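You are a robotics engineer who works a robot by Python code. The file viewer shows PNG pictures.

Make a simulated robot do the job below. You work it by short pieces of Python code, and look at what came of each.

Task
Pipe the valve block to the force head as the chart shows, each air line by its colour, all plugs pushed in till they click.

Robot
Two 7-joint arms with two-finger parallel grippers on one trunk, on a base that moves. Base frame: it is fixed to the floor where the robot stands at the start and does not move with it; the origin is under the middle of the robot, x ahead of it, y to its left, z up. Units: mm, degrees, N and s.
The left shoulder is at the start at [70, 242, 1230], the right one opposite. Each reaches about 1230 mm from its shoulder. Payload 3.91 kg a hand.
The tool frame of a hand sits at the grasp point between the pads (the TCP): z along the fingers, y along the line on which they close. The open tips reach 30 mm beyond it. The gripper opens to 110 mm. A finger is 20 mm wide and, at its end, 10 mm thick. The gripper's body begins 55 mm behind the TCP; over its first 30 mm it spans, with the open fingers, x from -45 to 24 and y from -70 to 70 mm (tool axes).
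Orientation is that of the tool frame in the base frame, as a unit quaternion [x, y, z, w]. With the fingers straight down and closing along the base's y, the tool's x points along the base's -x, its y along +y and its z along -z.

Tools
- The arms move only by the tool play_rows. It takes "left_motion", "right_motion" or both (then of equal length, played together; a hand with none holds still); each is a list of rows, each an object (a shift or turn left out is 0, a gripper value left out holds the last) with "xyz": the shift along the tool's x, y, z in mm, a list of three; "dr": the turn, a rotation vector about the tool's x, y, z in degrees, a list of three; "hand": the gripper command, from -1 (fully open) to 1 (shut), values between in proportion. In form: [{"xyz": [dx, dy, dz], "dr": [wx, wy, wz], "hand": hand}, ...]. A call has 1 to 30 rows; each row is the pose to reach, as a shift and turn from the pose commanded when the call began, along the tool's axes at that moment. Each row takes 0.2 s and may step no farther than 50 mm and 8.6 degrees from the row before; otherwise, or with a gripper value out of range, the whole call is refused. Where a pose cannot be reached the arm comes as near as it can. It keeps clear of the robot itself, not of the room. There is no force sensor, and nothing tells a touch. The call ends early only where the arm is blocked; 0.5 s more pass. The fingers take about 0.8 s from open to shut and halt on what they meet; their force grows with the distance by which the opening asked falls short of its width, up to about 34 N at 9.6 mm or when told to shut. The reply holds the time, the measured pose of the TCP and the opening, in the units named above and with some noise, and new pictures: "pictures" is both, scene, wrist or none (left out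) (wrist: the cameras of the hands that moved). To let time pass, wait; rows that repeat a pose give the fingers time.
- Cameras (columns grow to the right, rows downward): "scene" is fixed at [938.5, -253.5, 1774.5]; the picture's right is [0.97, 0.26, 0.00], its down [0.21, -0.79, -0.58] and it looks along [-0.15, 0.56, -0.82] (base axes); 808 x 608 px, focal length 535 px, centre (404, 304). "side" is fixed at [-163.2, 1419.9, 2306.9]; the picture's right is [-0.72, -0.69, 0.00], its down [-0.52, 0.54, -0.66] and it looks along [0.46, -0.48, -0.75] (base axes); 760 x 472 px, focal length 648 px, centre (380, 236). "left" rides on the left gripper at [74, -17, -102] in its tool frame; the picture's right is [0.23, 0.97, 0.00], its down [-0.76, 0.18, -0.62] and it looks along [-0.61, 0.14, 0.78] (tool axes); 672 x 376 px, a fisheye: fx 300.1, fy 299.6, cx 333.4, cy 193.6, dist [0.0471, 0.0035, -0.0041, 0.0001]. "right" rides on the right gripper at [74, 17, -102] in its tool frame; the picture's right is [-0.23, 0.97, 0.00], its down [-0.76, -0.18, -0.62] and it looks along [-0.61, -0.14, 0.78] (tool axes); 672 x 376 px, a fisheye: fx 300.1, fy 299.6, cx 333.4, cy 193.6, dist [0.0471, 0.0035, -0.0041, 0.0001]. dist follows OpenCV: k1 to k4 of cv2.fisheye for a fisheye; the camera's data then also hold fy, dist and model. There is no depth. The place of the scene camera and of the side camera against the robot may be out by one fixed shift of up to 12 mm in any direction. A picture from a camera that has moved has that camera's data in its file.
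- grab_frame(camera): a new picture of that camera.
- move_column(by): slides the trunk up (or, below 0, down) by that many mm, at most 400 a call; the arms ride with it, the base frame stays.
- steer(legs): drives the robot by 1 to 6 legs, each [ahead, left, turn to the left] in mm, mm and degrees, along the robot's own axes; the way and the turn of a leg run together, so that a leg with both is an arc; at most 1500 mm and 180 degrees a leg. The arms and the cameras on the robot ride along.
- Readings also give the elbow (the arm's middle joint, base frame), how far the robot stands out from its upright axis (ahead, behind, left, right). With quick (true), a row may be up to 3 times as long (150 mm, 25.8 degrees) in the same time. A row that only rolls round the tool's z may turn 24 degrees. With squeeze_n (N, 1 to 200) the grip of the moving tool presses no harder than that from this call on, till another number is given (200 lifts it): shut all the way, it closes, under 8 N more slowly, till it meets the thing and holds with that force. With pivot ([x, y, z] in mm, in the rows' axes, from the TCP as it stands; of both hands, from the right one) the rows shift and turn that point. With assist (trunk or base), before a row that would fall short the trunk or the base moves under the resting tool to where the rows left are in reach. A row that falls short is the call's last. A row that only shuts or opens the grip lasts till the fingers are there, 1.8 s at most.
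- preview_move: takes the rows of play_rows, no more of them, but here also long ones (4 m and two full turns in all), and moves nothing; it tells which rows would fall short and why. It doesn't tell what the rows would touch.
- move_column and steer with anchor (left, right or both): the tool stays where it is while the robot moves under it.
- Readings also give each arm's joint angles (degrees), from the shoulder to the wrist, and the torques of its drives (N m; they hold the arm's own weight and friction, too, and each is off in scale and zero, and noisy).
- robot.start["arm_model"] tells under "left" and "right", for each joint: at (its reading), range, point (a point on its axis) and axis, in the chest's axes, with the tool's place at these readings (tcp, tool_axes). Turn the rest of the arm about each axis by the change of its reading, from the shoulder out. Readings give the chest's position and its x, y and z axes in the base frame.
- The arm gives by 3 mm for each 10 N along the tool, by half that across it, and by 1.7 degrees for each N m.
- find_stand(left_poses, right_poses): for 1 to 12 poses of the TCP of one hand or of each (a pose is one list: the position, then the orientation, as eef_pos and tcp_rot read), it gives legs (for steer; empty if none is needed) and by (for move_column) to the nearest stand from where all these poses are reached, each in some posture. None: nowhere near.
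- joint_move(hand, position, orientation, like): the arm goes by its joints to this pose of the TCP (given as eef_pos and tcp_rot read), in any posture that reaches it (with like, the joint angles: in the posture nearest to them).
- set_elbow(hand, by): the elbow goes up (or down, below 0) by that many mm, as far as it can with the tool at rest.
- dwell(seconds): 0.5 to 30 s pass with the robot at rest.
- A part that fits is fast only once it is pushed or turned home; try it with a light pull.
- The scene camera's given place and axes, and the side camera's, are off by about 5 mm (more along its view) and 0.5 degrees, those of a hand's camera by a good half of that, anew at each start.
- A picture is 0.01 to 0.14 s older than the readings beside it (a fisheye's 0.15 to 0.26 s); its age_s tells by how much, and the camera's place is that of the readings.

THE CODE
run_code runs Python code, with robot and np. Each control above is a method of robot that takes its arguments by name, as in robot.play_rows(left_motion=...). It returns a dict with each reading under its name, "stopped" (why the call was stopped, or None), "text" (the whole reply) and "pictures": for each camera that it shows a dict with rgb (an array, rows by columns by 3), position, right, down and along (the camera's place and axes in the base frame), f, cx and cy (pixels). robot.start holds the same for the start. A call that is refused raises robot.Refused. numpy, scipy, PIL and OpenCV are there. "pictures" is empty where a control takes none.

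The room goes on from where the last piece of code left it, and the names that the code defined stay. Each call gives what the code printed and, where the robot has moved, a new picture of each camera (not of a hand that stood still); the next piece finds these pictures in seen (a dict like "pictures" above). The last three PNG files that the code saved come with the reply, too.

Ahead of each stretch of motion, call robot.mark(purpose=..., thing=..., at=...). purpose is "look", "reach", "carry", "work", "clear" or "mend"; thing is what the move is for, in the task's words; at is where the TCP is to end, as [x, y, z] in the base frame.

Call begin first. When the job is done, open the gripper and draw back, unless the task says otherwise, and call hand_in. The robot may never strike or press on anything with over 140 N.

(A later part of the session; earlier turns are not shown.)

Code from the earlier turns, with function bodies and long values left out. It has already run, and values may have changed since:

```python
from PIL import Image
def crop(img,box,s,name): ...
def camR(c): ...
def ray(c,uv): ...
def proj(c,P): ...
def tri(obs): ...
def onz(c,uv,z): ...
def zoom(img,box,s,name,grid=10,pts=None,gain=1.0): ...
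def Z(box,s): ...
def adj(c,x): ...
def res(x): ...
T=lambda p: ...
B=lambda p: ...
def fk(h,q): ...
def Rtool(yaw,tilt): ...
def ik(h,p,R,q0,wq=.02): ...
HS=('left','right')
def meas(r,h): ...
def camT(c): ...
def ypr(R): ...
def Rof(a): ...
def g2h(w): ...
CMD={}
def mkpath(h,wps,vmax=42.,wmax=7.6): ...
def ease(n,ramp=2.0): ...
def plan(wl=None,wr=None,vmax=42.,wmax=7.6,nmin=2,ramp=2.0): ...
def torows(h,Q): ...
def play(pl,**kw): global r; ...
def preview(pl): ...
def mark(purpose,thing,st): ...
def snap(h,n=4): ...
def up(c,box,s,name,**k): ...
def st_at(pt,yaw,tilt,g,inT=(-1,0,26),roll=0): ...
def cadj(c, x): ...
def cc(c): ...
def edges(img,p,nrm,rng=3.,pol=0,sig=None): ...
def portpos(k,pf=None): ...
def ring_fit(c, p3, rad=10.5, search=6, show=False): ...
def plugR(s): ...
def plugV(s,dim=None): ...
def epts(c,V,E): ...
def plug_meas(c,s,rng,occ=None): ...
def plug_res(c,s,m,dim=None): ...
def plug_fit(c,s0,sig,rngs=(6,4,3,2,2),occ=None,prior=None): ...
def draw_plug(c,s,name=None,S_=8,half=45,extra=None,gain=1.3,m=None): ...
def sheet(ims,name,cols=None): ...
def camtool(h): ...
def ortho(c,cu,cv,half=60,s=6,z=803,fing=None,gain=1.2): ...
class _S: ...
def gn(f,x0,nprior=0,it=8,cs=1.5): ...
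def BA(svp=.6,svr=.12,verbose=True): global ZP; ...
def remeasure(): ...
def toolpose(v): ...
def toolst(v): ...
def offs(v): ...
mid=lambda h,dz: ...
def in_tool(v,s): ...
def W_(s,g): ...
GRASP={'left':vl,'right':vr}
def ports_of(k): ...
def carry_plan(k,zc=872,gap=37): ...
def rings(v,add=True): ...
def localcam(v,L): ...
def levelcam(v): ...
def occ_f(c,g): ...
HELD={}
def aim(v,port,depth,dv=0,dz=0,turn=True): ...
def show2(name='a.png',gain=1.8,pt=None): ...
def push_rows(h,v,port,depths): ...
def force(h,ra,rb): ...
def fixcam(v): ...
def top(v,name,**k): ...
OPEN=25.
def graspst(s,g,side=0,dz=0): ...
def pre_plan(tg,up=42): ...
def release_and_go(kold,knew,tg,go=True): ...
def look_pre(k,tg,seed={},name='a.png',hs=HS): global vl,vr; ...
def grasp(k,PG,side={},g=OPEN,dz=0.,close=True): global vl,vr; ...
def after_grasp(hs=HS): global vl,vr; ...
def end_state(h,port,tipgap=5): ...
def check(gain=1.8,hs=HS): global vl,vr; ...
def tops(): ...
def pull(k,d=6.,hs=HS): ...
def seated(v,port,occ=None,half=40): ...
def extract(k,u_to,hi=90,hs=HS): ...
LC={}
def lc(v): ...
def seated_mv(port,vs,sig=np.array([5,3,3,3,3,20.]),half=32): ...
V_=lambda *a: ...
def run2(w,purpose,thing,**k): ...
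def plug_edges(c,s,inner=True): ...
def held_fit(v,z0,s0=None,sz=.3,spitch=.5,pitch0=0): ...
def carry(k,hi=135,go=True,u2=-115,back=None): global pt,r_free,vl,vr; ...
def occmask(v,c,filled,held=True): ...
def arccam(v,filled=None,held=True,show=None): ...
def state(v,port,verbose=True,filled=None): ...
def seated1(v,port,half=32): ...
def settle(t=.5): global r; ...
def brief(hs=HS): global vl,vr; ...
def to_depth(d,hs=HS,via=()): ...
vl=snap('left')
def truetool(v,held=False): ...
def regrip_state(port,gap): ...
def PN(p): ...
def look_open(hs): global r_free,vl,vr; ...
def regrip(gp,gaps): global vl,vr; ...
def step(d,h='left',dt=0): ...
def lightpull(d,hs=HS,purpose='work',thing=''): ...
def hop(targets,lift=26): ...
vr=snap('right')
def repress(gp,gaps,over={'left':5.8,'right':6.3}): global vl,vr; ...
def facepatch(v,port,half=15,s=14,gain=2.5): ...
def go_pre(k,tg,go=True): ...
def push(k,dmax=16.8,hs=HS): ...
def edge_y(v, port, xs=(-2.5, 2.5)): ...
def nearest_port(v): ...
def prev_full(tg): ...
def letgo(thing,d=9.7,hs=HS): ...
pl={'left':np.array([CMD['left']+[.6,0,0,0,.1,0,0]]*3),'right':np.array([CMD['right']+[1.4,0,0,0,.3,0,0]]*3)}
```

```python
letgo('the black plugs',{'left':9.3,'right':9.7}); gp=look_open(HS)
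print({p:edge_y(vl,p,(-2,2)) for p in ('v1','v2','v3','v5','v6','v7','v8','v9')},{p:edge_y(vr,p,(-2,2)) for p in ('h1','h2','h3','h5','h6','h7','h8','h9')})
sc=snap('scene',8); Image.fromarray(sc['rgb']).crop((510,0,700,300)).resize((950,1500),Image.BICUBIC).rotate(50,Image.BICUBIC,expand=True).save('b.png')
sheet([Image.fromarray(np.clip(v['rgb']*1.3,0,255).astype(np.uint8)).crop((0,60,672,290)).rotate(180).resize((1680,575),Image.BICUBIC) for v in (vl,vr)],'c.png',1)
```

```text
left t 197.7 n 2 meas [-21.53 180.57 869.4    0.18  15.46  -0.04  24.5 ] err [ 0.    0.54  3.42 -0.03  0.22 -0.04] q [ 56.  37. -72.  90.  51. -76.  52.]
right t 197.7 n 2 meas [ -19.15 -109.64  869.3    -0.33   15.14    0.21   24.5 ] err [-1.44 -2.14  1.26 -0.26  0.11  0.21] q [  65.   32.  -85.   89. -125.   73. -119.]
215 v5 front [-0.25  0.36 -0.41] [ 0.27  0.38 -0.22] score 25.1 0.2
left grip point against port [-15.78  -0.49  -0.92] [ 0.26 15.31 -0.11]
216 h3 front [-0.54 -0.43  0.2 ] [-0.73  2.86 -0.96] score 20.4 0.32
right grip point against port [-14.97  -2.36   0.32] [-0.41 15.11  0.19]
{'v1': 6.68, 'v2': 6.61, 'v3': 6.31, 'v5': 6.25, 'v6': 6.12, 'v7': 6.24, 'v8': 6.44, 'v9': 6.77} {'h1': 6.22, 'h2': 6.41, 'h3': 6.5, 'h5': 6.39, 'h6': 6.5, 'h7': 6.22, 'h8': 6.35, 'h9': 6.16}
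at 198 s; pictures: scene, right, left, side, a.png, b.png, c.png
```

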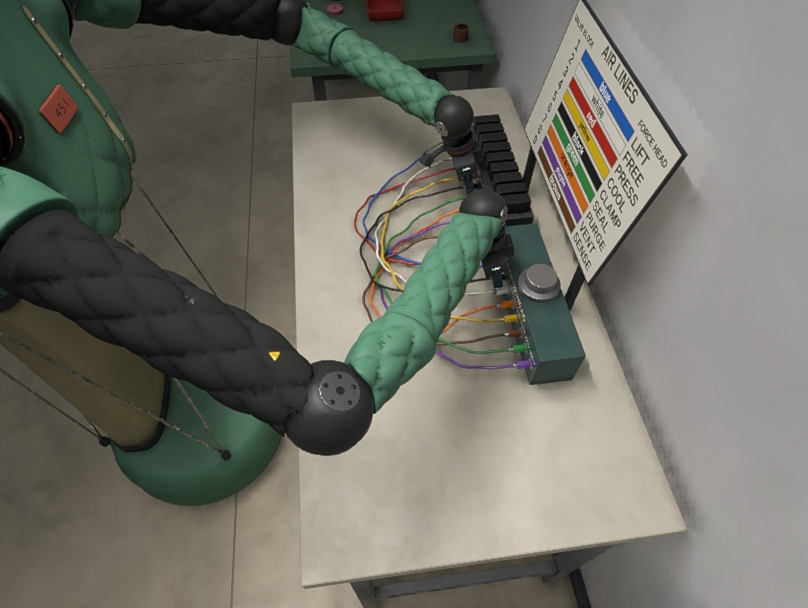

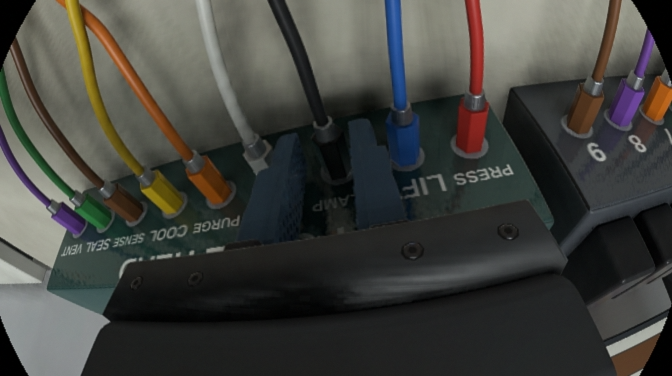

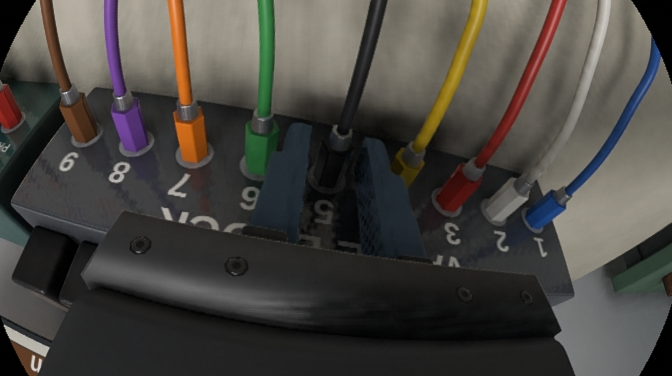

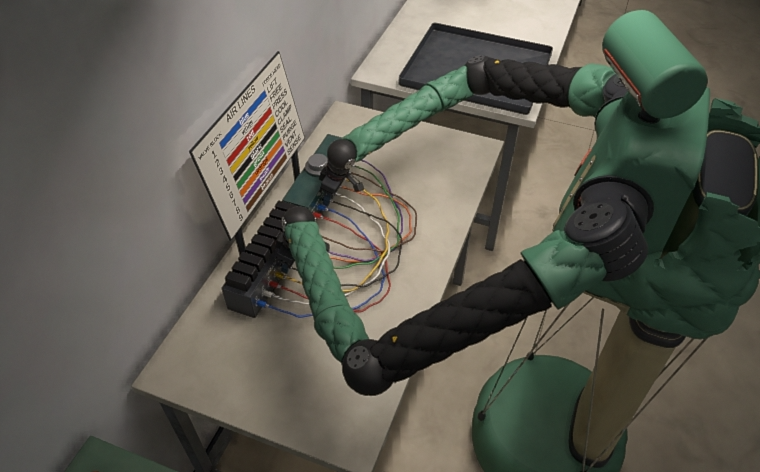

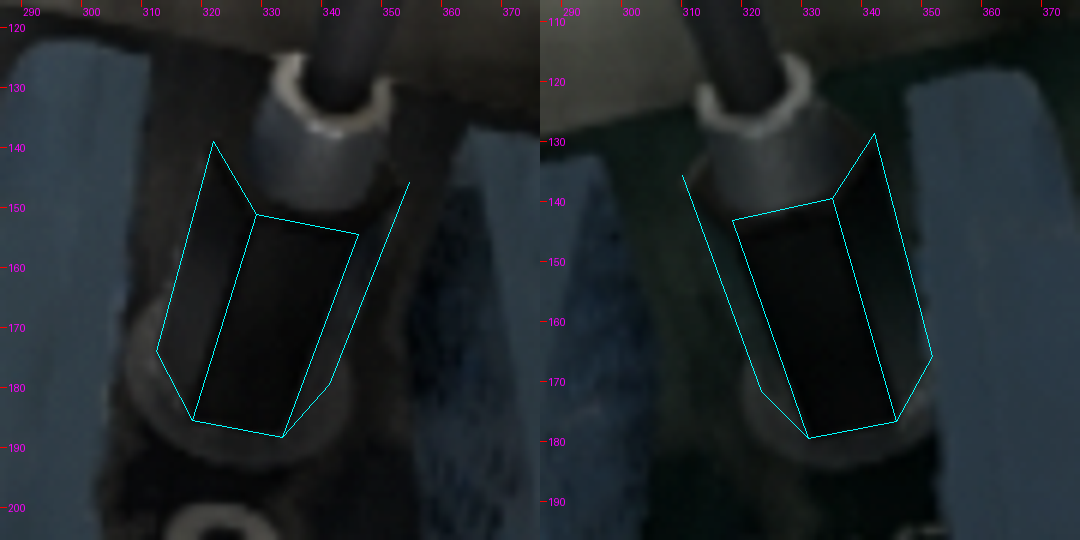

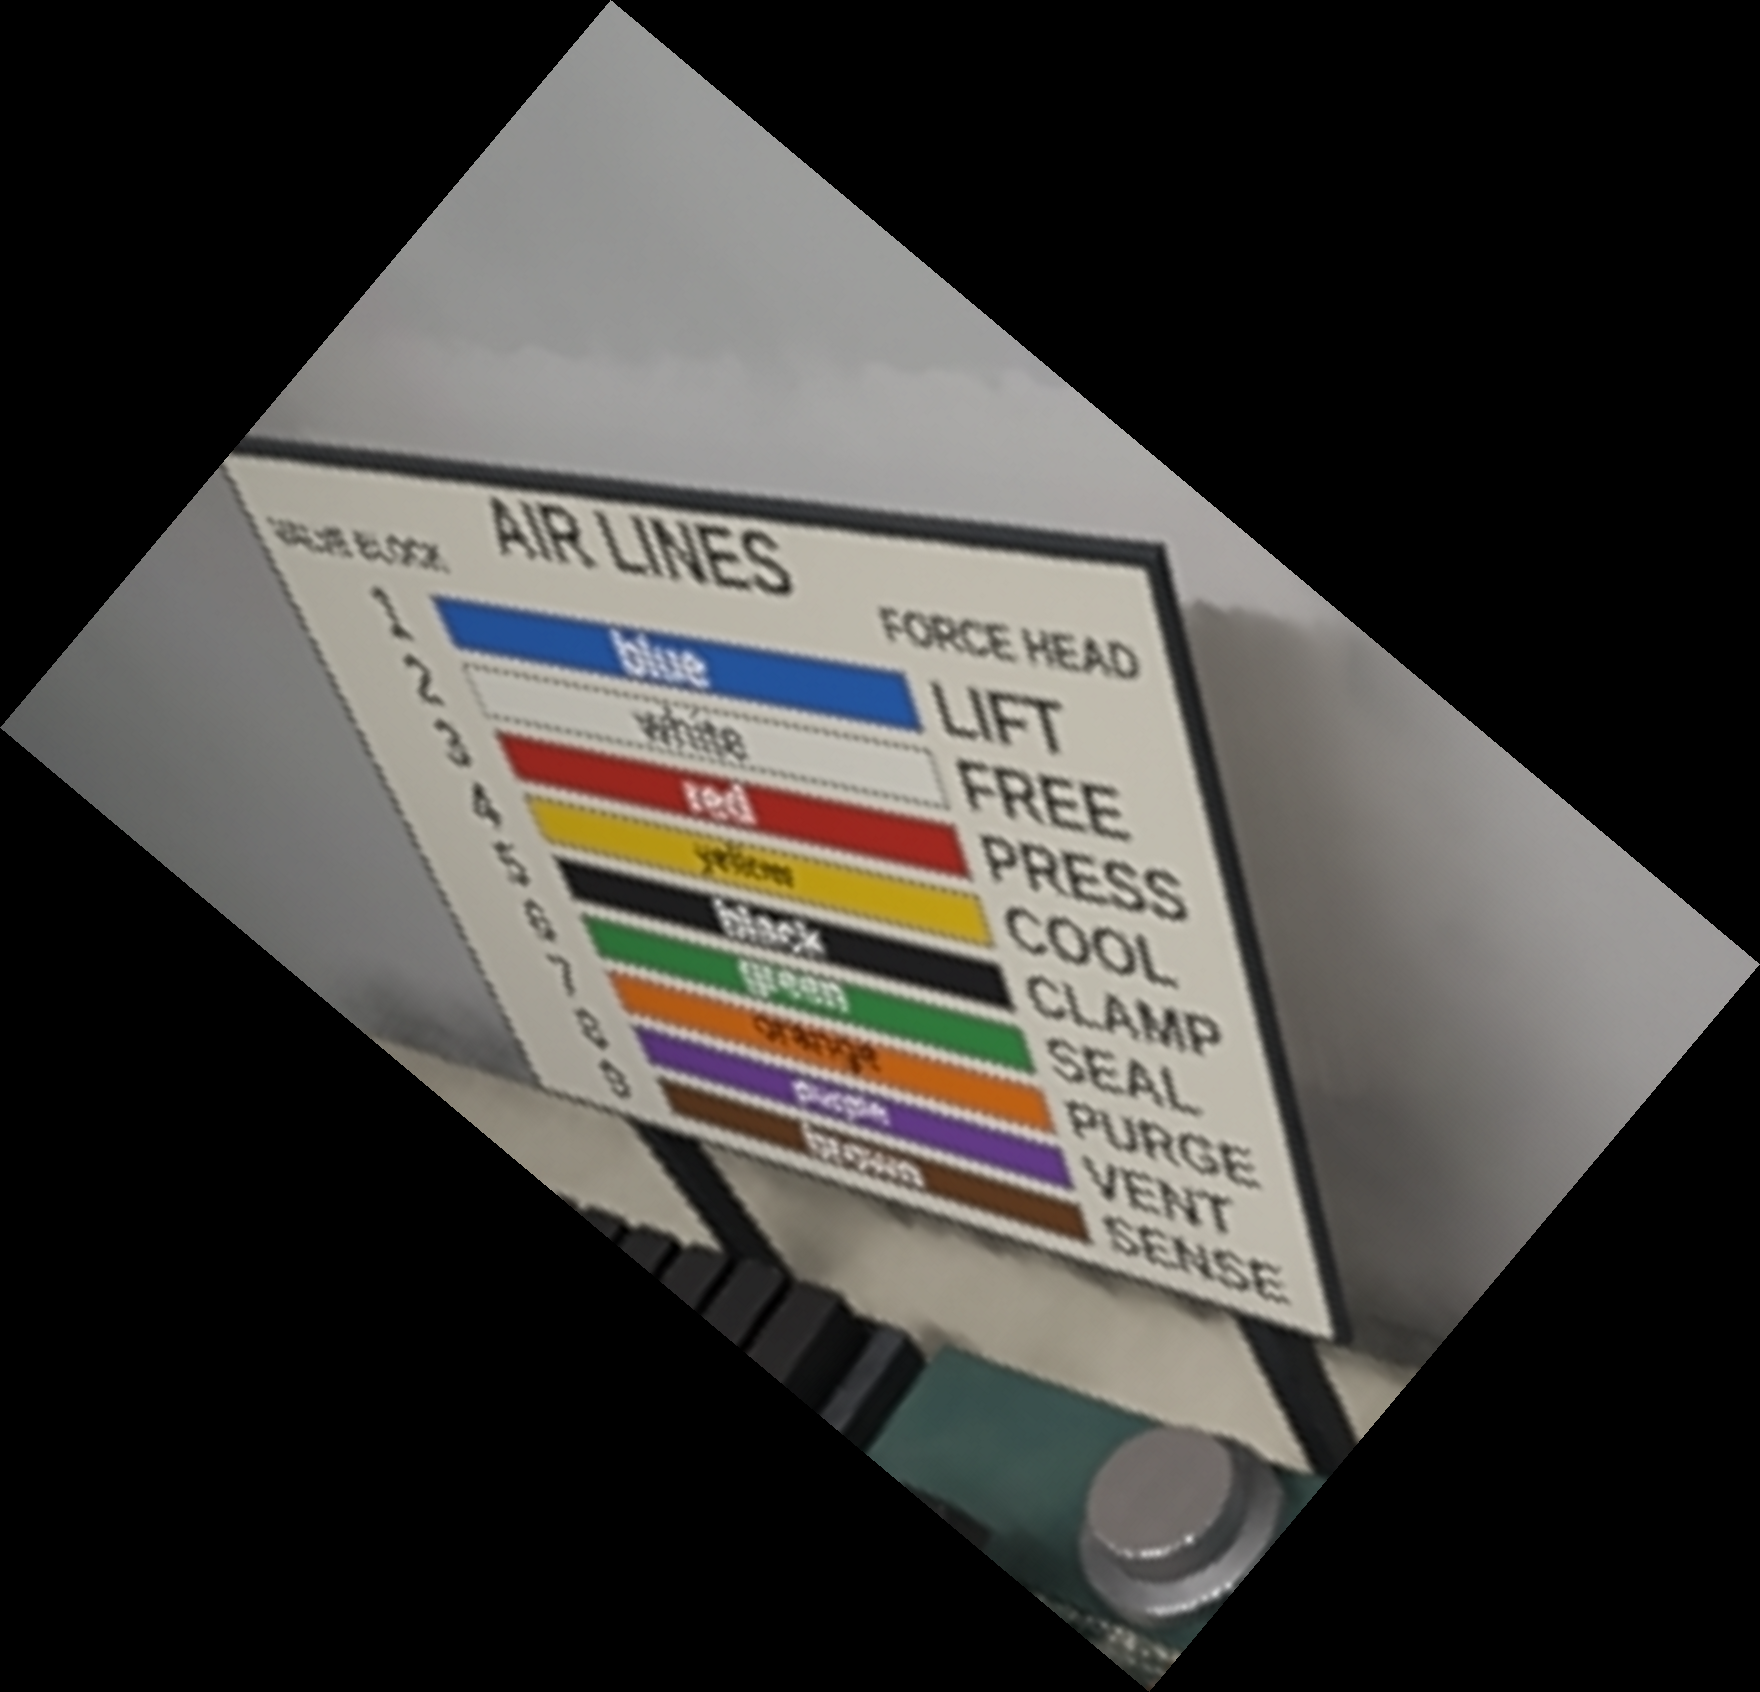

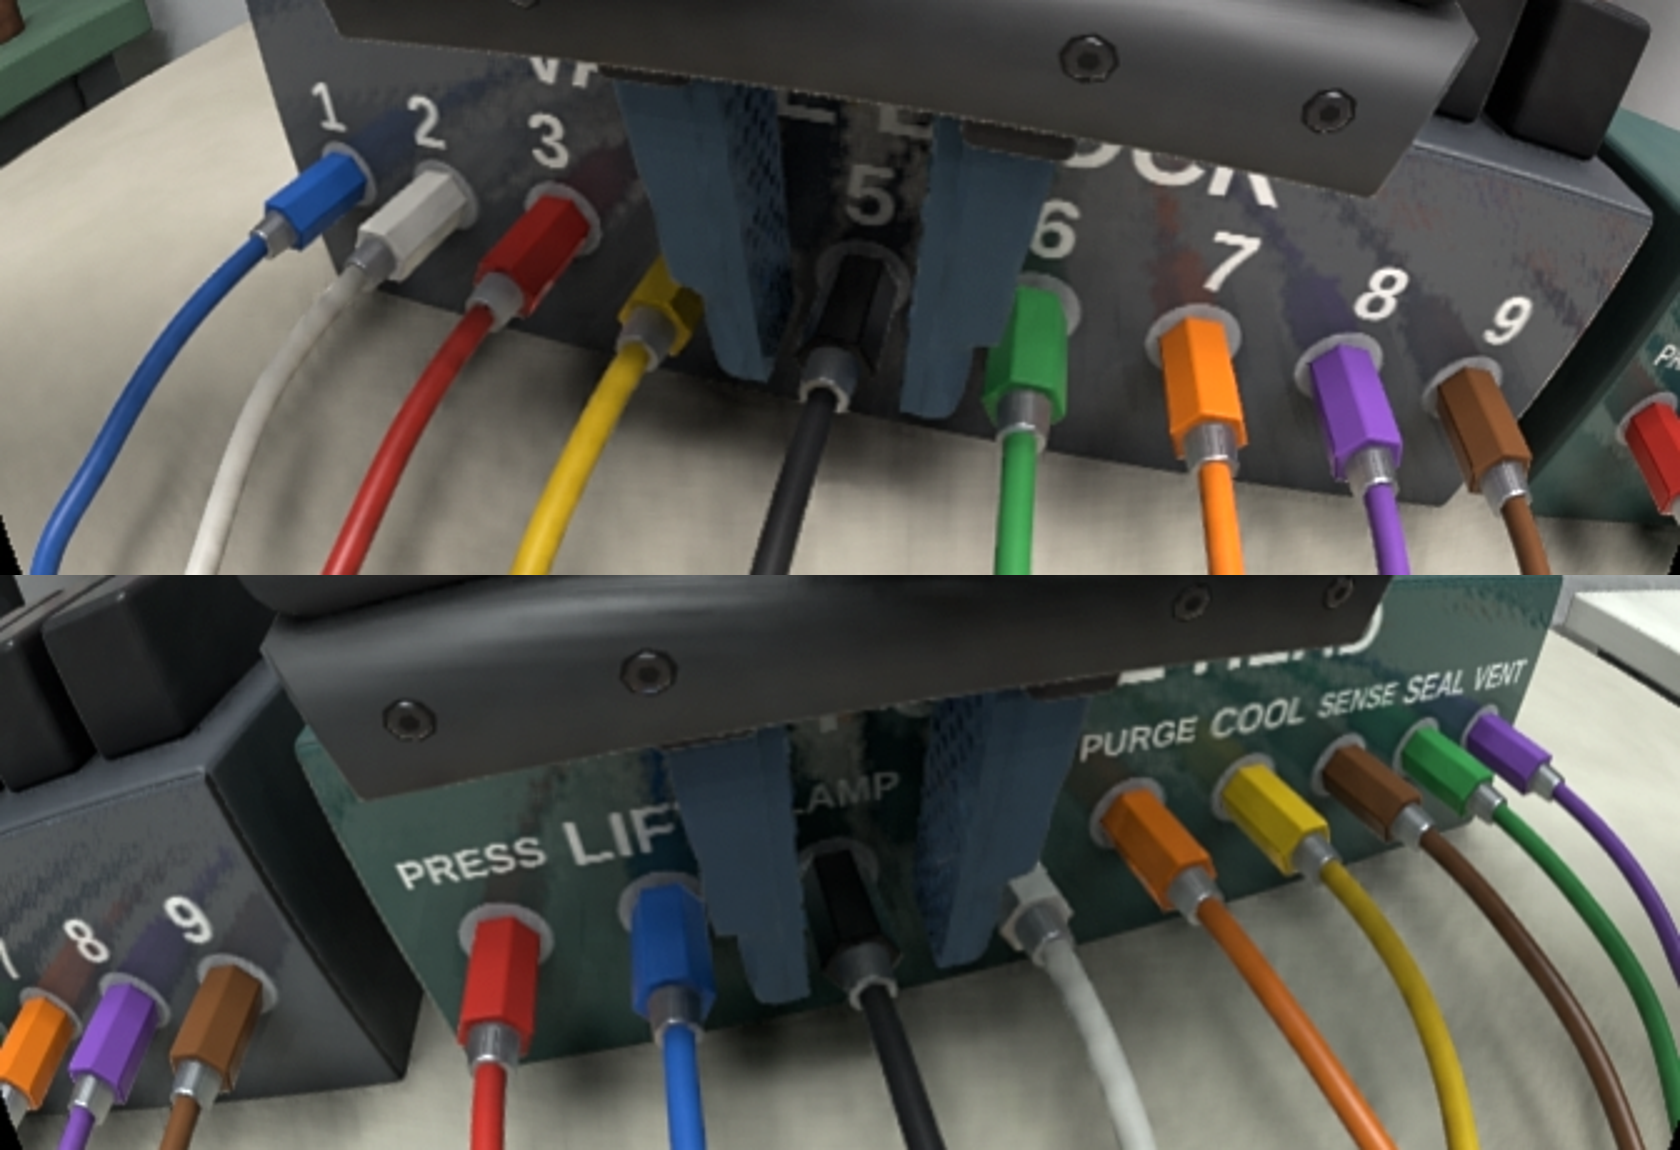

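```python
w={}
for h in HS:
    c=CMD[h].copy(); sg=1 if h=='left' else -1
    w[h]=[c+[-10,0,34,0,0,0,0],c+[-45,sg*8,80,0,0,0,25],c+[-120,sg*30,135,0,0,0,75]]
pl=plan(w['left'],w['right'],vmax=36,ramp=2.5)
for h in pl: pl[h][:,6]=np.where(pl[h][:,2]<CMD[h][2]+42,OPEN,pl[h][:,6]); print(pl[h].round())
x=robot.preview_move(**{h+'_motion':torows(h,Q) for h,Q in pl.items()}); print(x['text'])
if 'every row is in reach' in x['text']:
    mark('clear','draw back from the air lines',w['right'][-1]); play(pl)
    vl,vr=snap('left',8),snap('right',8); tops()
    sheet([Image.fromarray(np.clip(v['rgb']*1.2,0,255).astype(np.uint8)).crop((130,70,540,260)).rotate(180).resize((1640,760),Image.BICUBIC) for v in (vl,vr)],'c.png',1)
```

```text
[[ -23.  180.  873.    0.   15.    0.   25.]
 [ -28.  180.  892.    0.   15.    0.   25.]
 [ -45.  182.  922.    0.   15.    0.   32.]
 [ -67.  188.  947.    0.   15.    0.   50.]
 [ -92.  195.  969.    0.   15.    0.   67.]
 [-119.  203.  988.    0.   15.    0.   85.]
 [-136.  208.  998.    0.   15.    0.   96.]
 [-142.  210. 1001.    0.   15.    0.  100.]]
[[ -19. -107.  875.   -0.   15.    0.   25.]
 [ -25. -107.  894.   -0.   15.    0.   25.]
 [ -41. -110.  924.   -0.   15.    0.   32.]
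 [ -63. -116.  949.   -0.   15.    0.   50.]
 [ -88. -122.  971.   -0.   15.    0.   67.]
 [-115. -130.  990.   -0.   15.    0.   85.]
 [-132. -136. 1000.   -0.   15.    0.   96.]
 [-138. -137. 1003.   -0.   15.    0.  100.]]
every row is in reach
left t 199.8 n 8 meas [-142.45  208.67 1003.9     0.21   15.3    -0.25  100.4 ] err [-0.91 -1.36  2.92  0.    0.06 -0.25] q [ 59.  49. -69. 114.  57. -87.  60.]
right t 199.8 n 8 meas [-140.64 -139.6  1004.1    -0.45   14.92    0.27  100.5 ] err [-2.93 -2.1   1.06 -0.38 -0.12  0.27] q [  70.   44.  -82.  113. -120.   84. -110.]
at 200 s; pictures: scene, right, left, side, b.png, c.png
```

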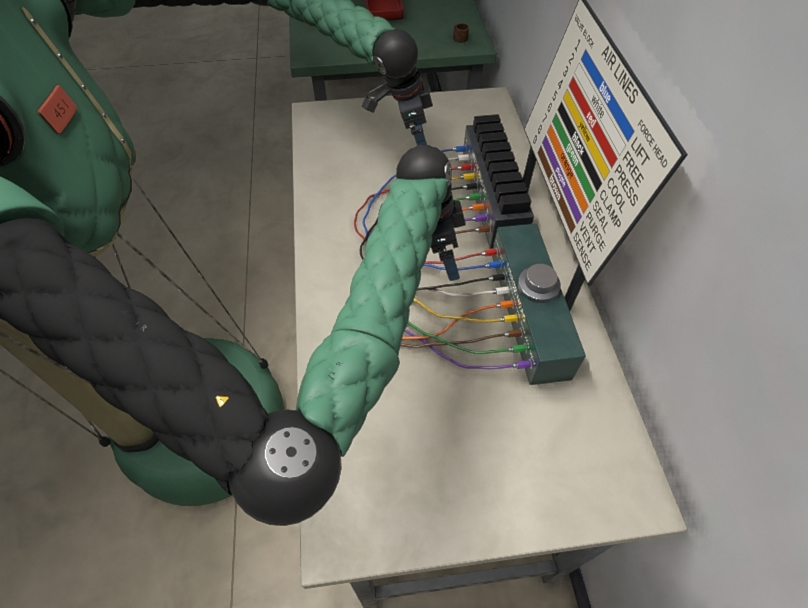

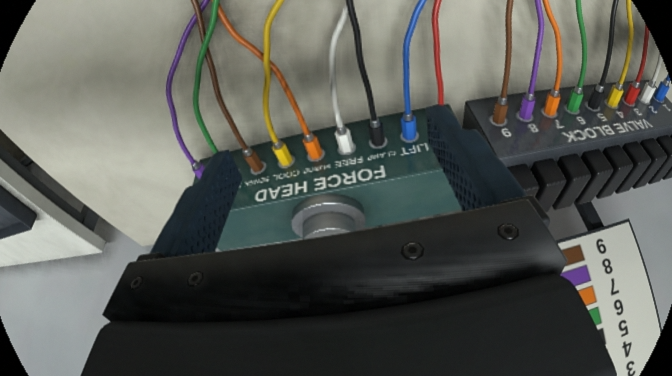

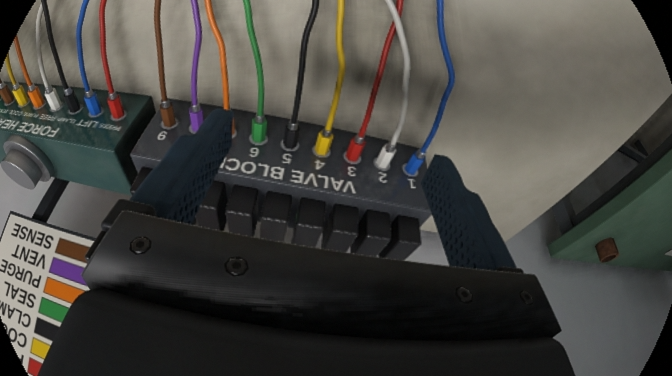

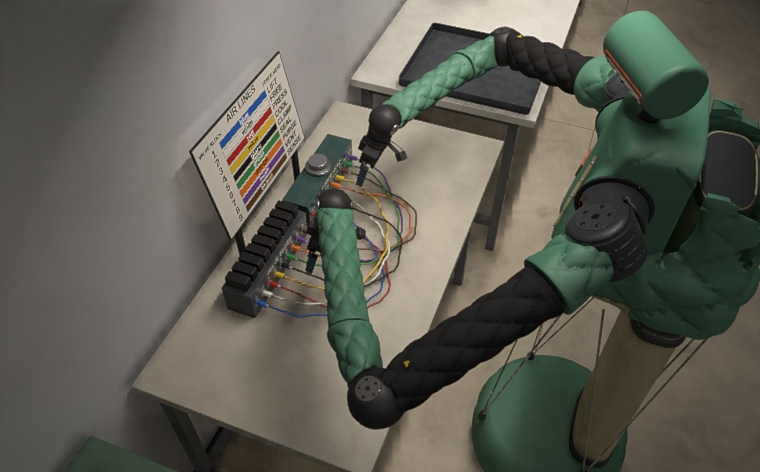

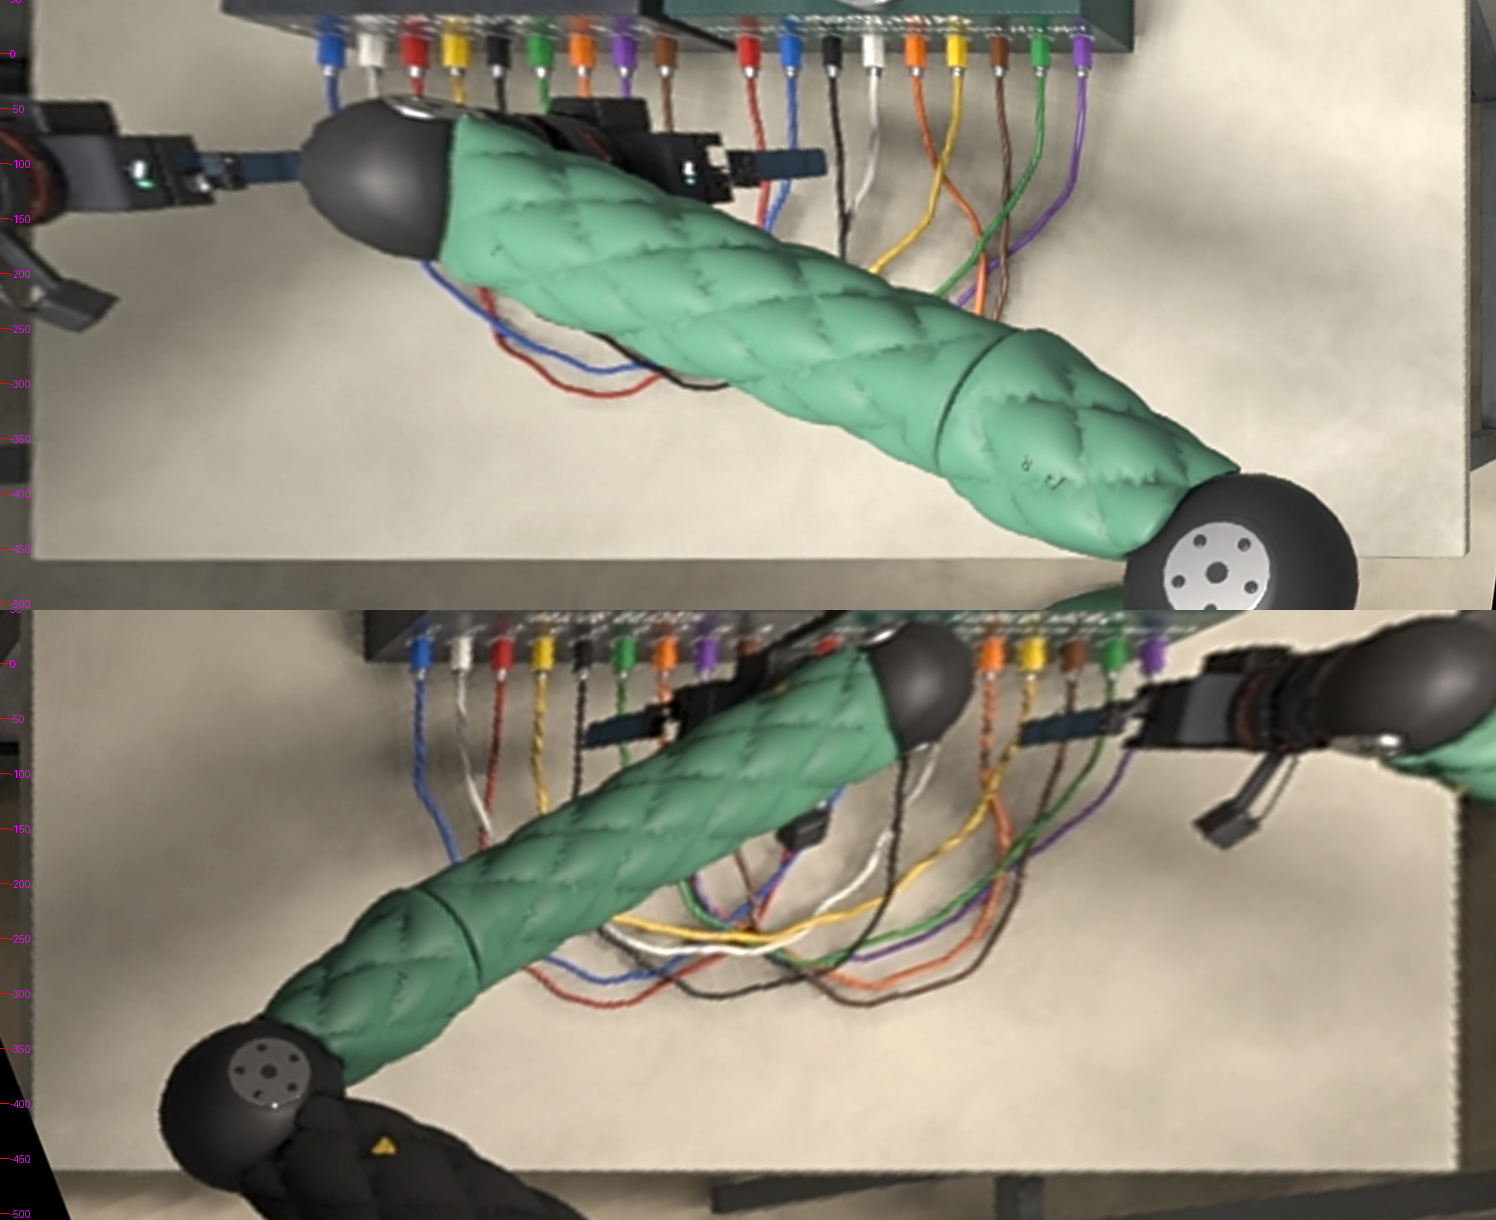

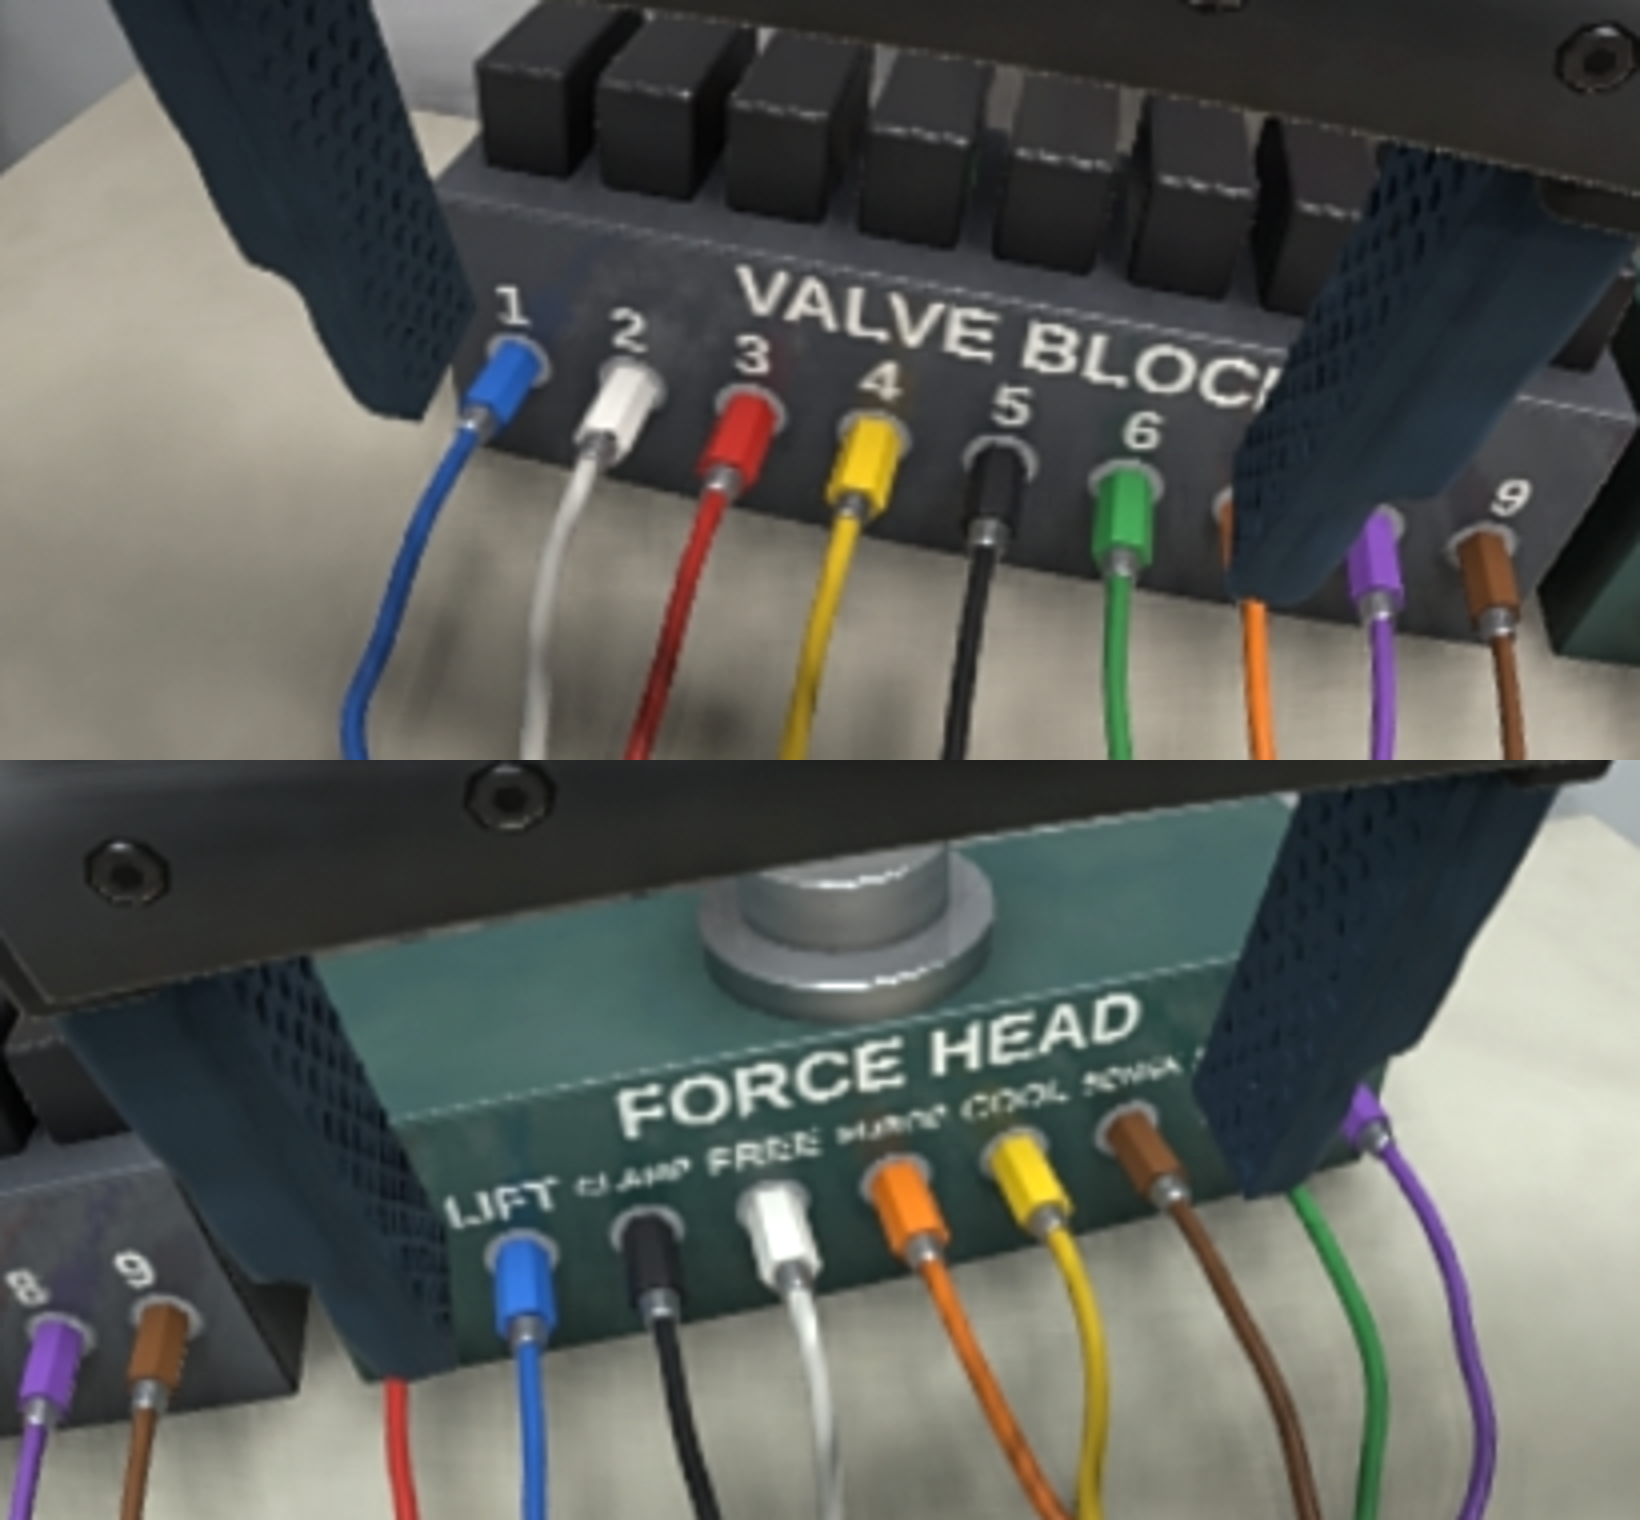

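```python
for v,ps in ((vl,['v1','v2','v3','v4','v5','v6','v9']),(vr,['h2','h3','h4','h5','h6','h7'])):
    try:
        LC[v['id']]=arccam(v,held=False)[0]
        for p in ps: seated1(v,p,20)
    except Exception as e: print('ERR',e)
```

```text
218 v1 front [ 0.01 -0.26 -0.44] [-0.25  0.38  4.24] score 36.1 0.09
218 v2 front [ 0.33 -0.51 -0.38] [0.1  0.74 2.56] score 36.2 0.13
218 v3 front [-0.61 -0.62 -0.22] [-0.6   1.34  0.8 ] score 33.7 0.18
218 v4 front [-0.66 -0.49 -0.21] [-1.14  1.23 -0.44] score 39.4 0.21
218 v5 front [-0.99 -0.21  0.38] [-0.02  3.85  1.57] score 39.6 0.14
218 v6 front [-0.56 -0.24  0.03] [-0.14  2.21 -0.4 ] score 41.3 0.18
218 v9 front [-0.19 -0.02 -0.13] [ 1.04  1.42 -3.61] score 32.4 0.16
219 h2 front [-0.26 -0.29 -0.28] [0.33 1.   2.19] score 41.5 0.14
219 h3 front [-0.86 -0.3   0.3 ] [-0.06  3.52 -0.19] score 36.5 0.19
219 h4 front [-0.4  -0.16 -0.2 ] [ 0.23  1.22 -2.02] score 38.7 0.27
219 h5 front [-0.63 -0.07 -0.26] [ 0.59  0.98 -1.05] score 42.7 0.08
219 h6 front [-0.83  0.   -0.18] [ 0.67  1.27 -2.14] score 41.3 0.16
219 h7 front [-0.78  0.01 -0.04] [ 1.93  1.74 -2.44] score 32.0 0.11
at 200 s; pictures: none, as the robot has not moved
```

Request:
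hand_in()

```text
Handed in.
```

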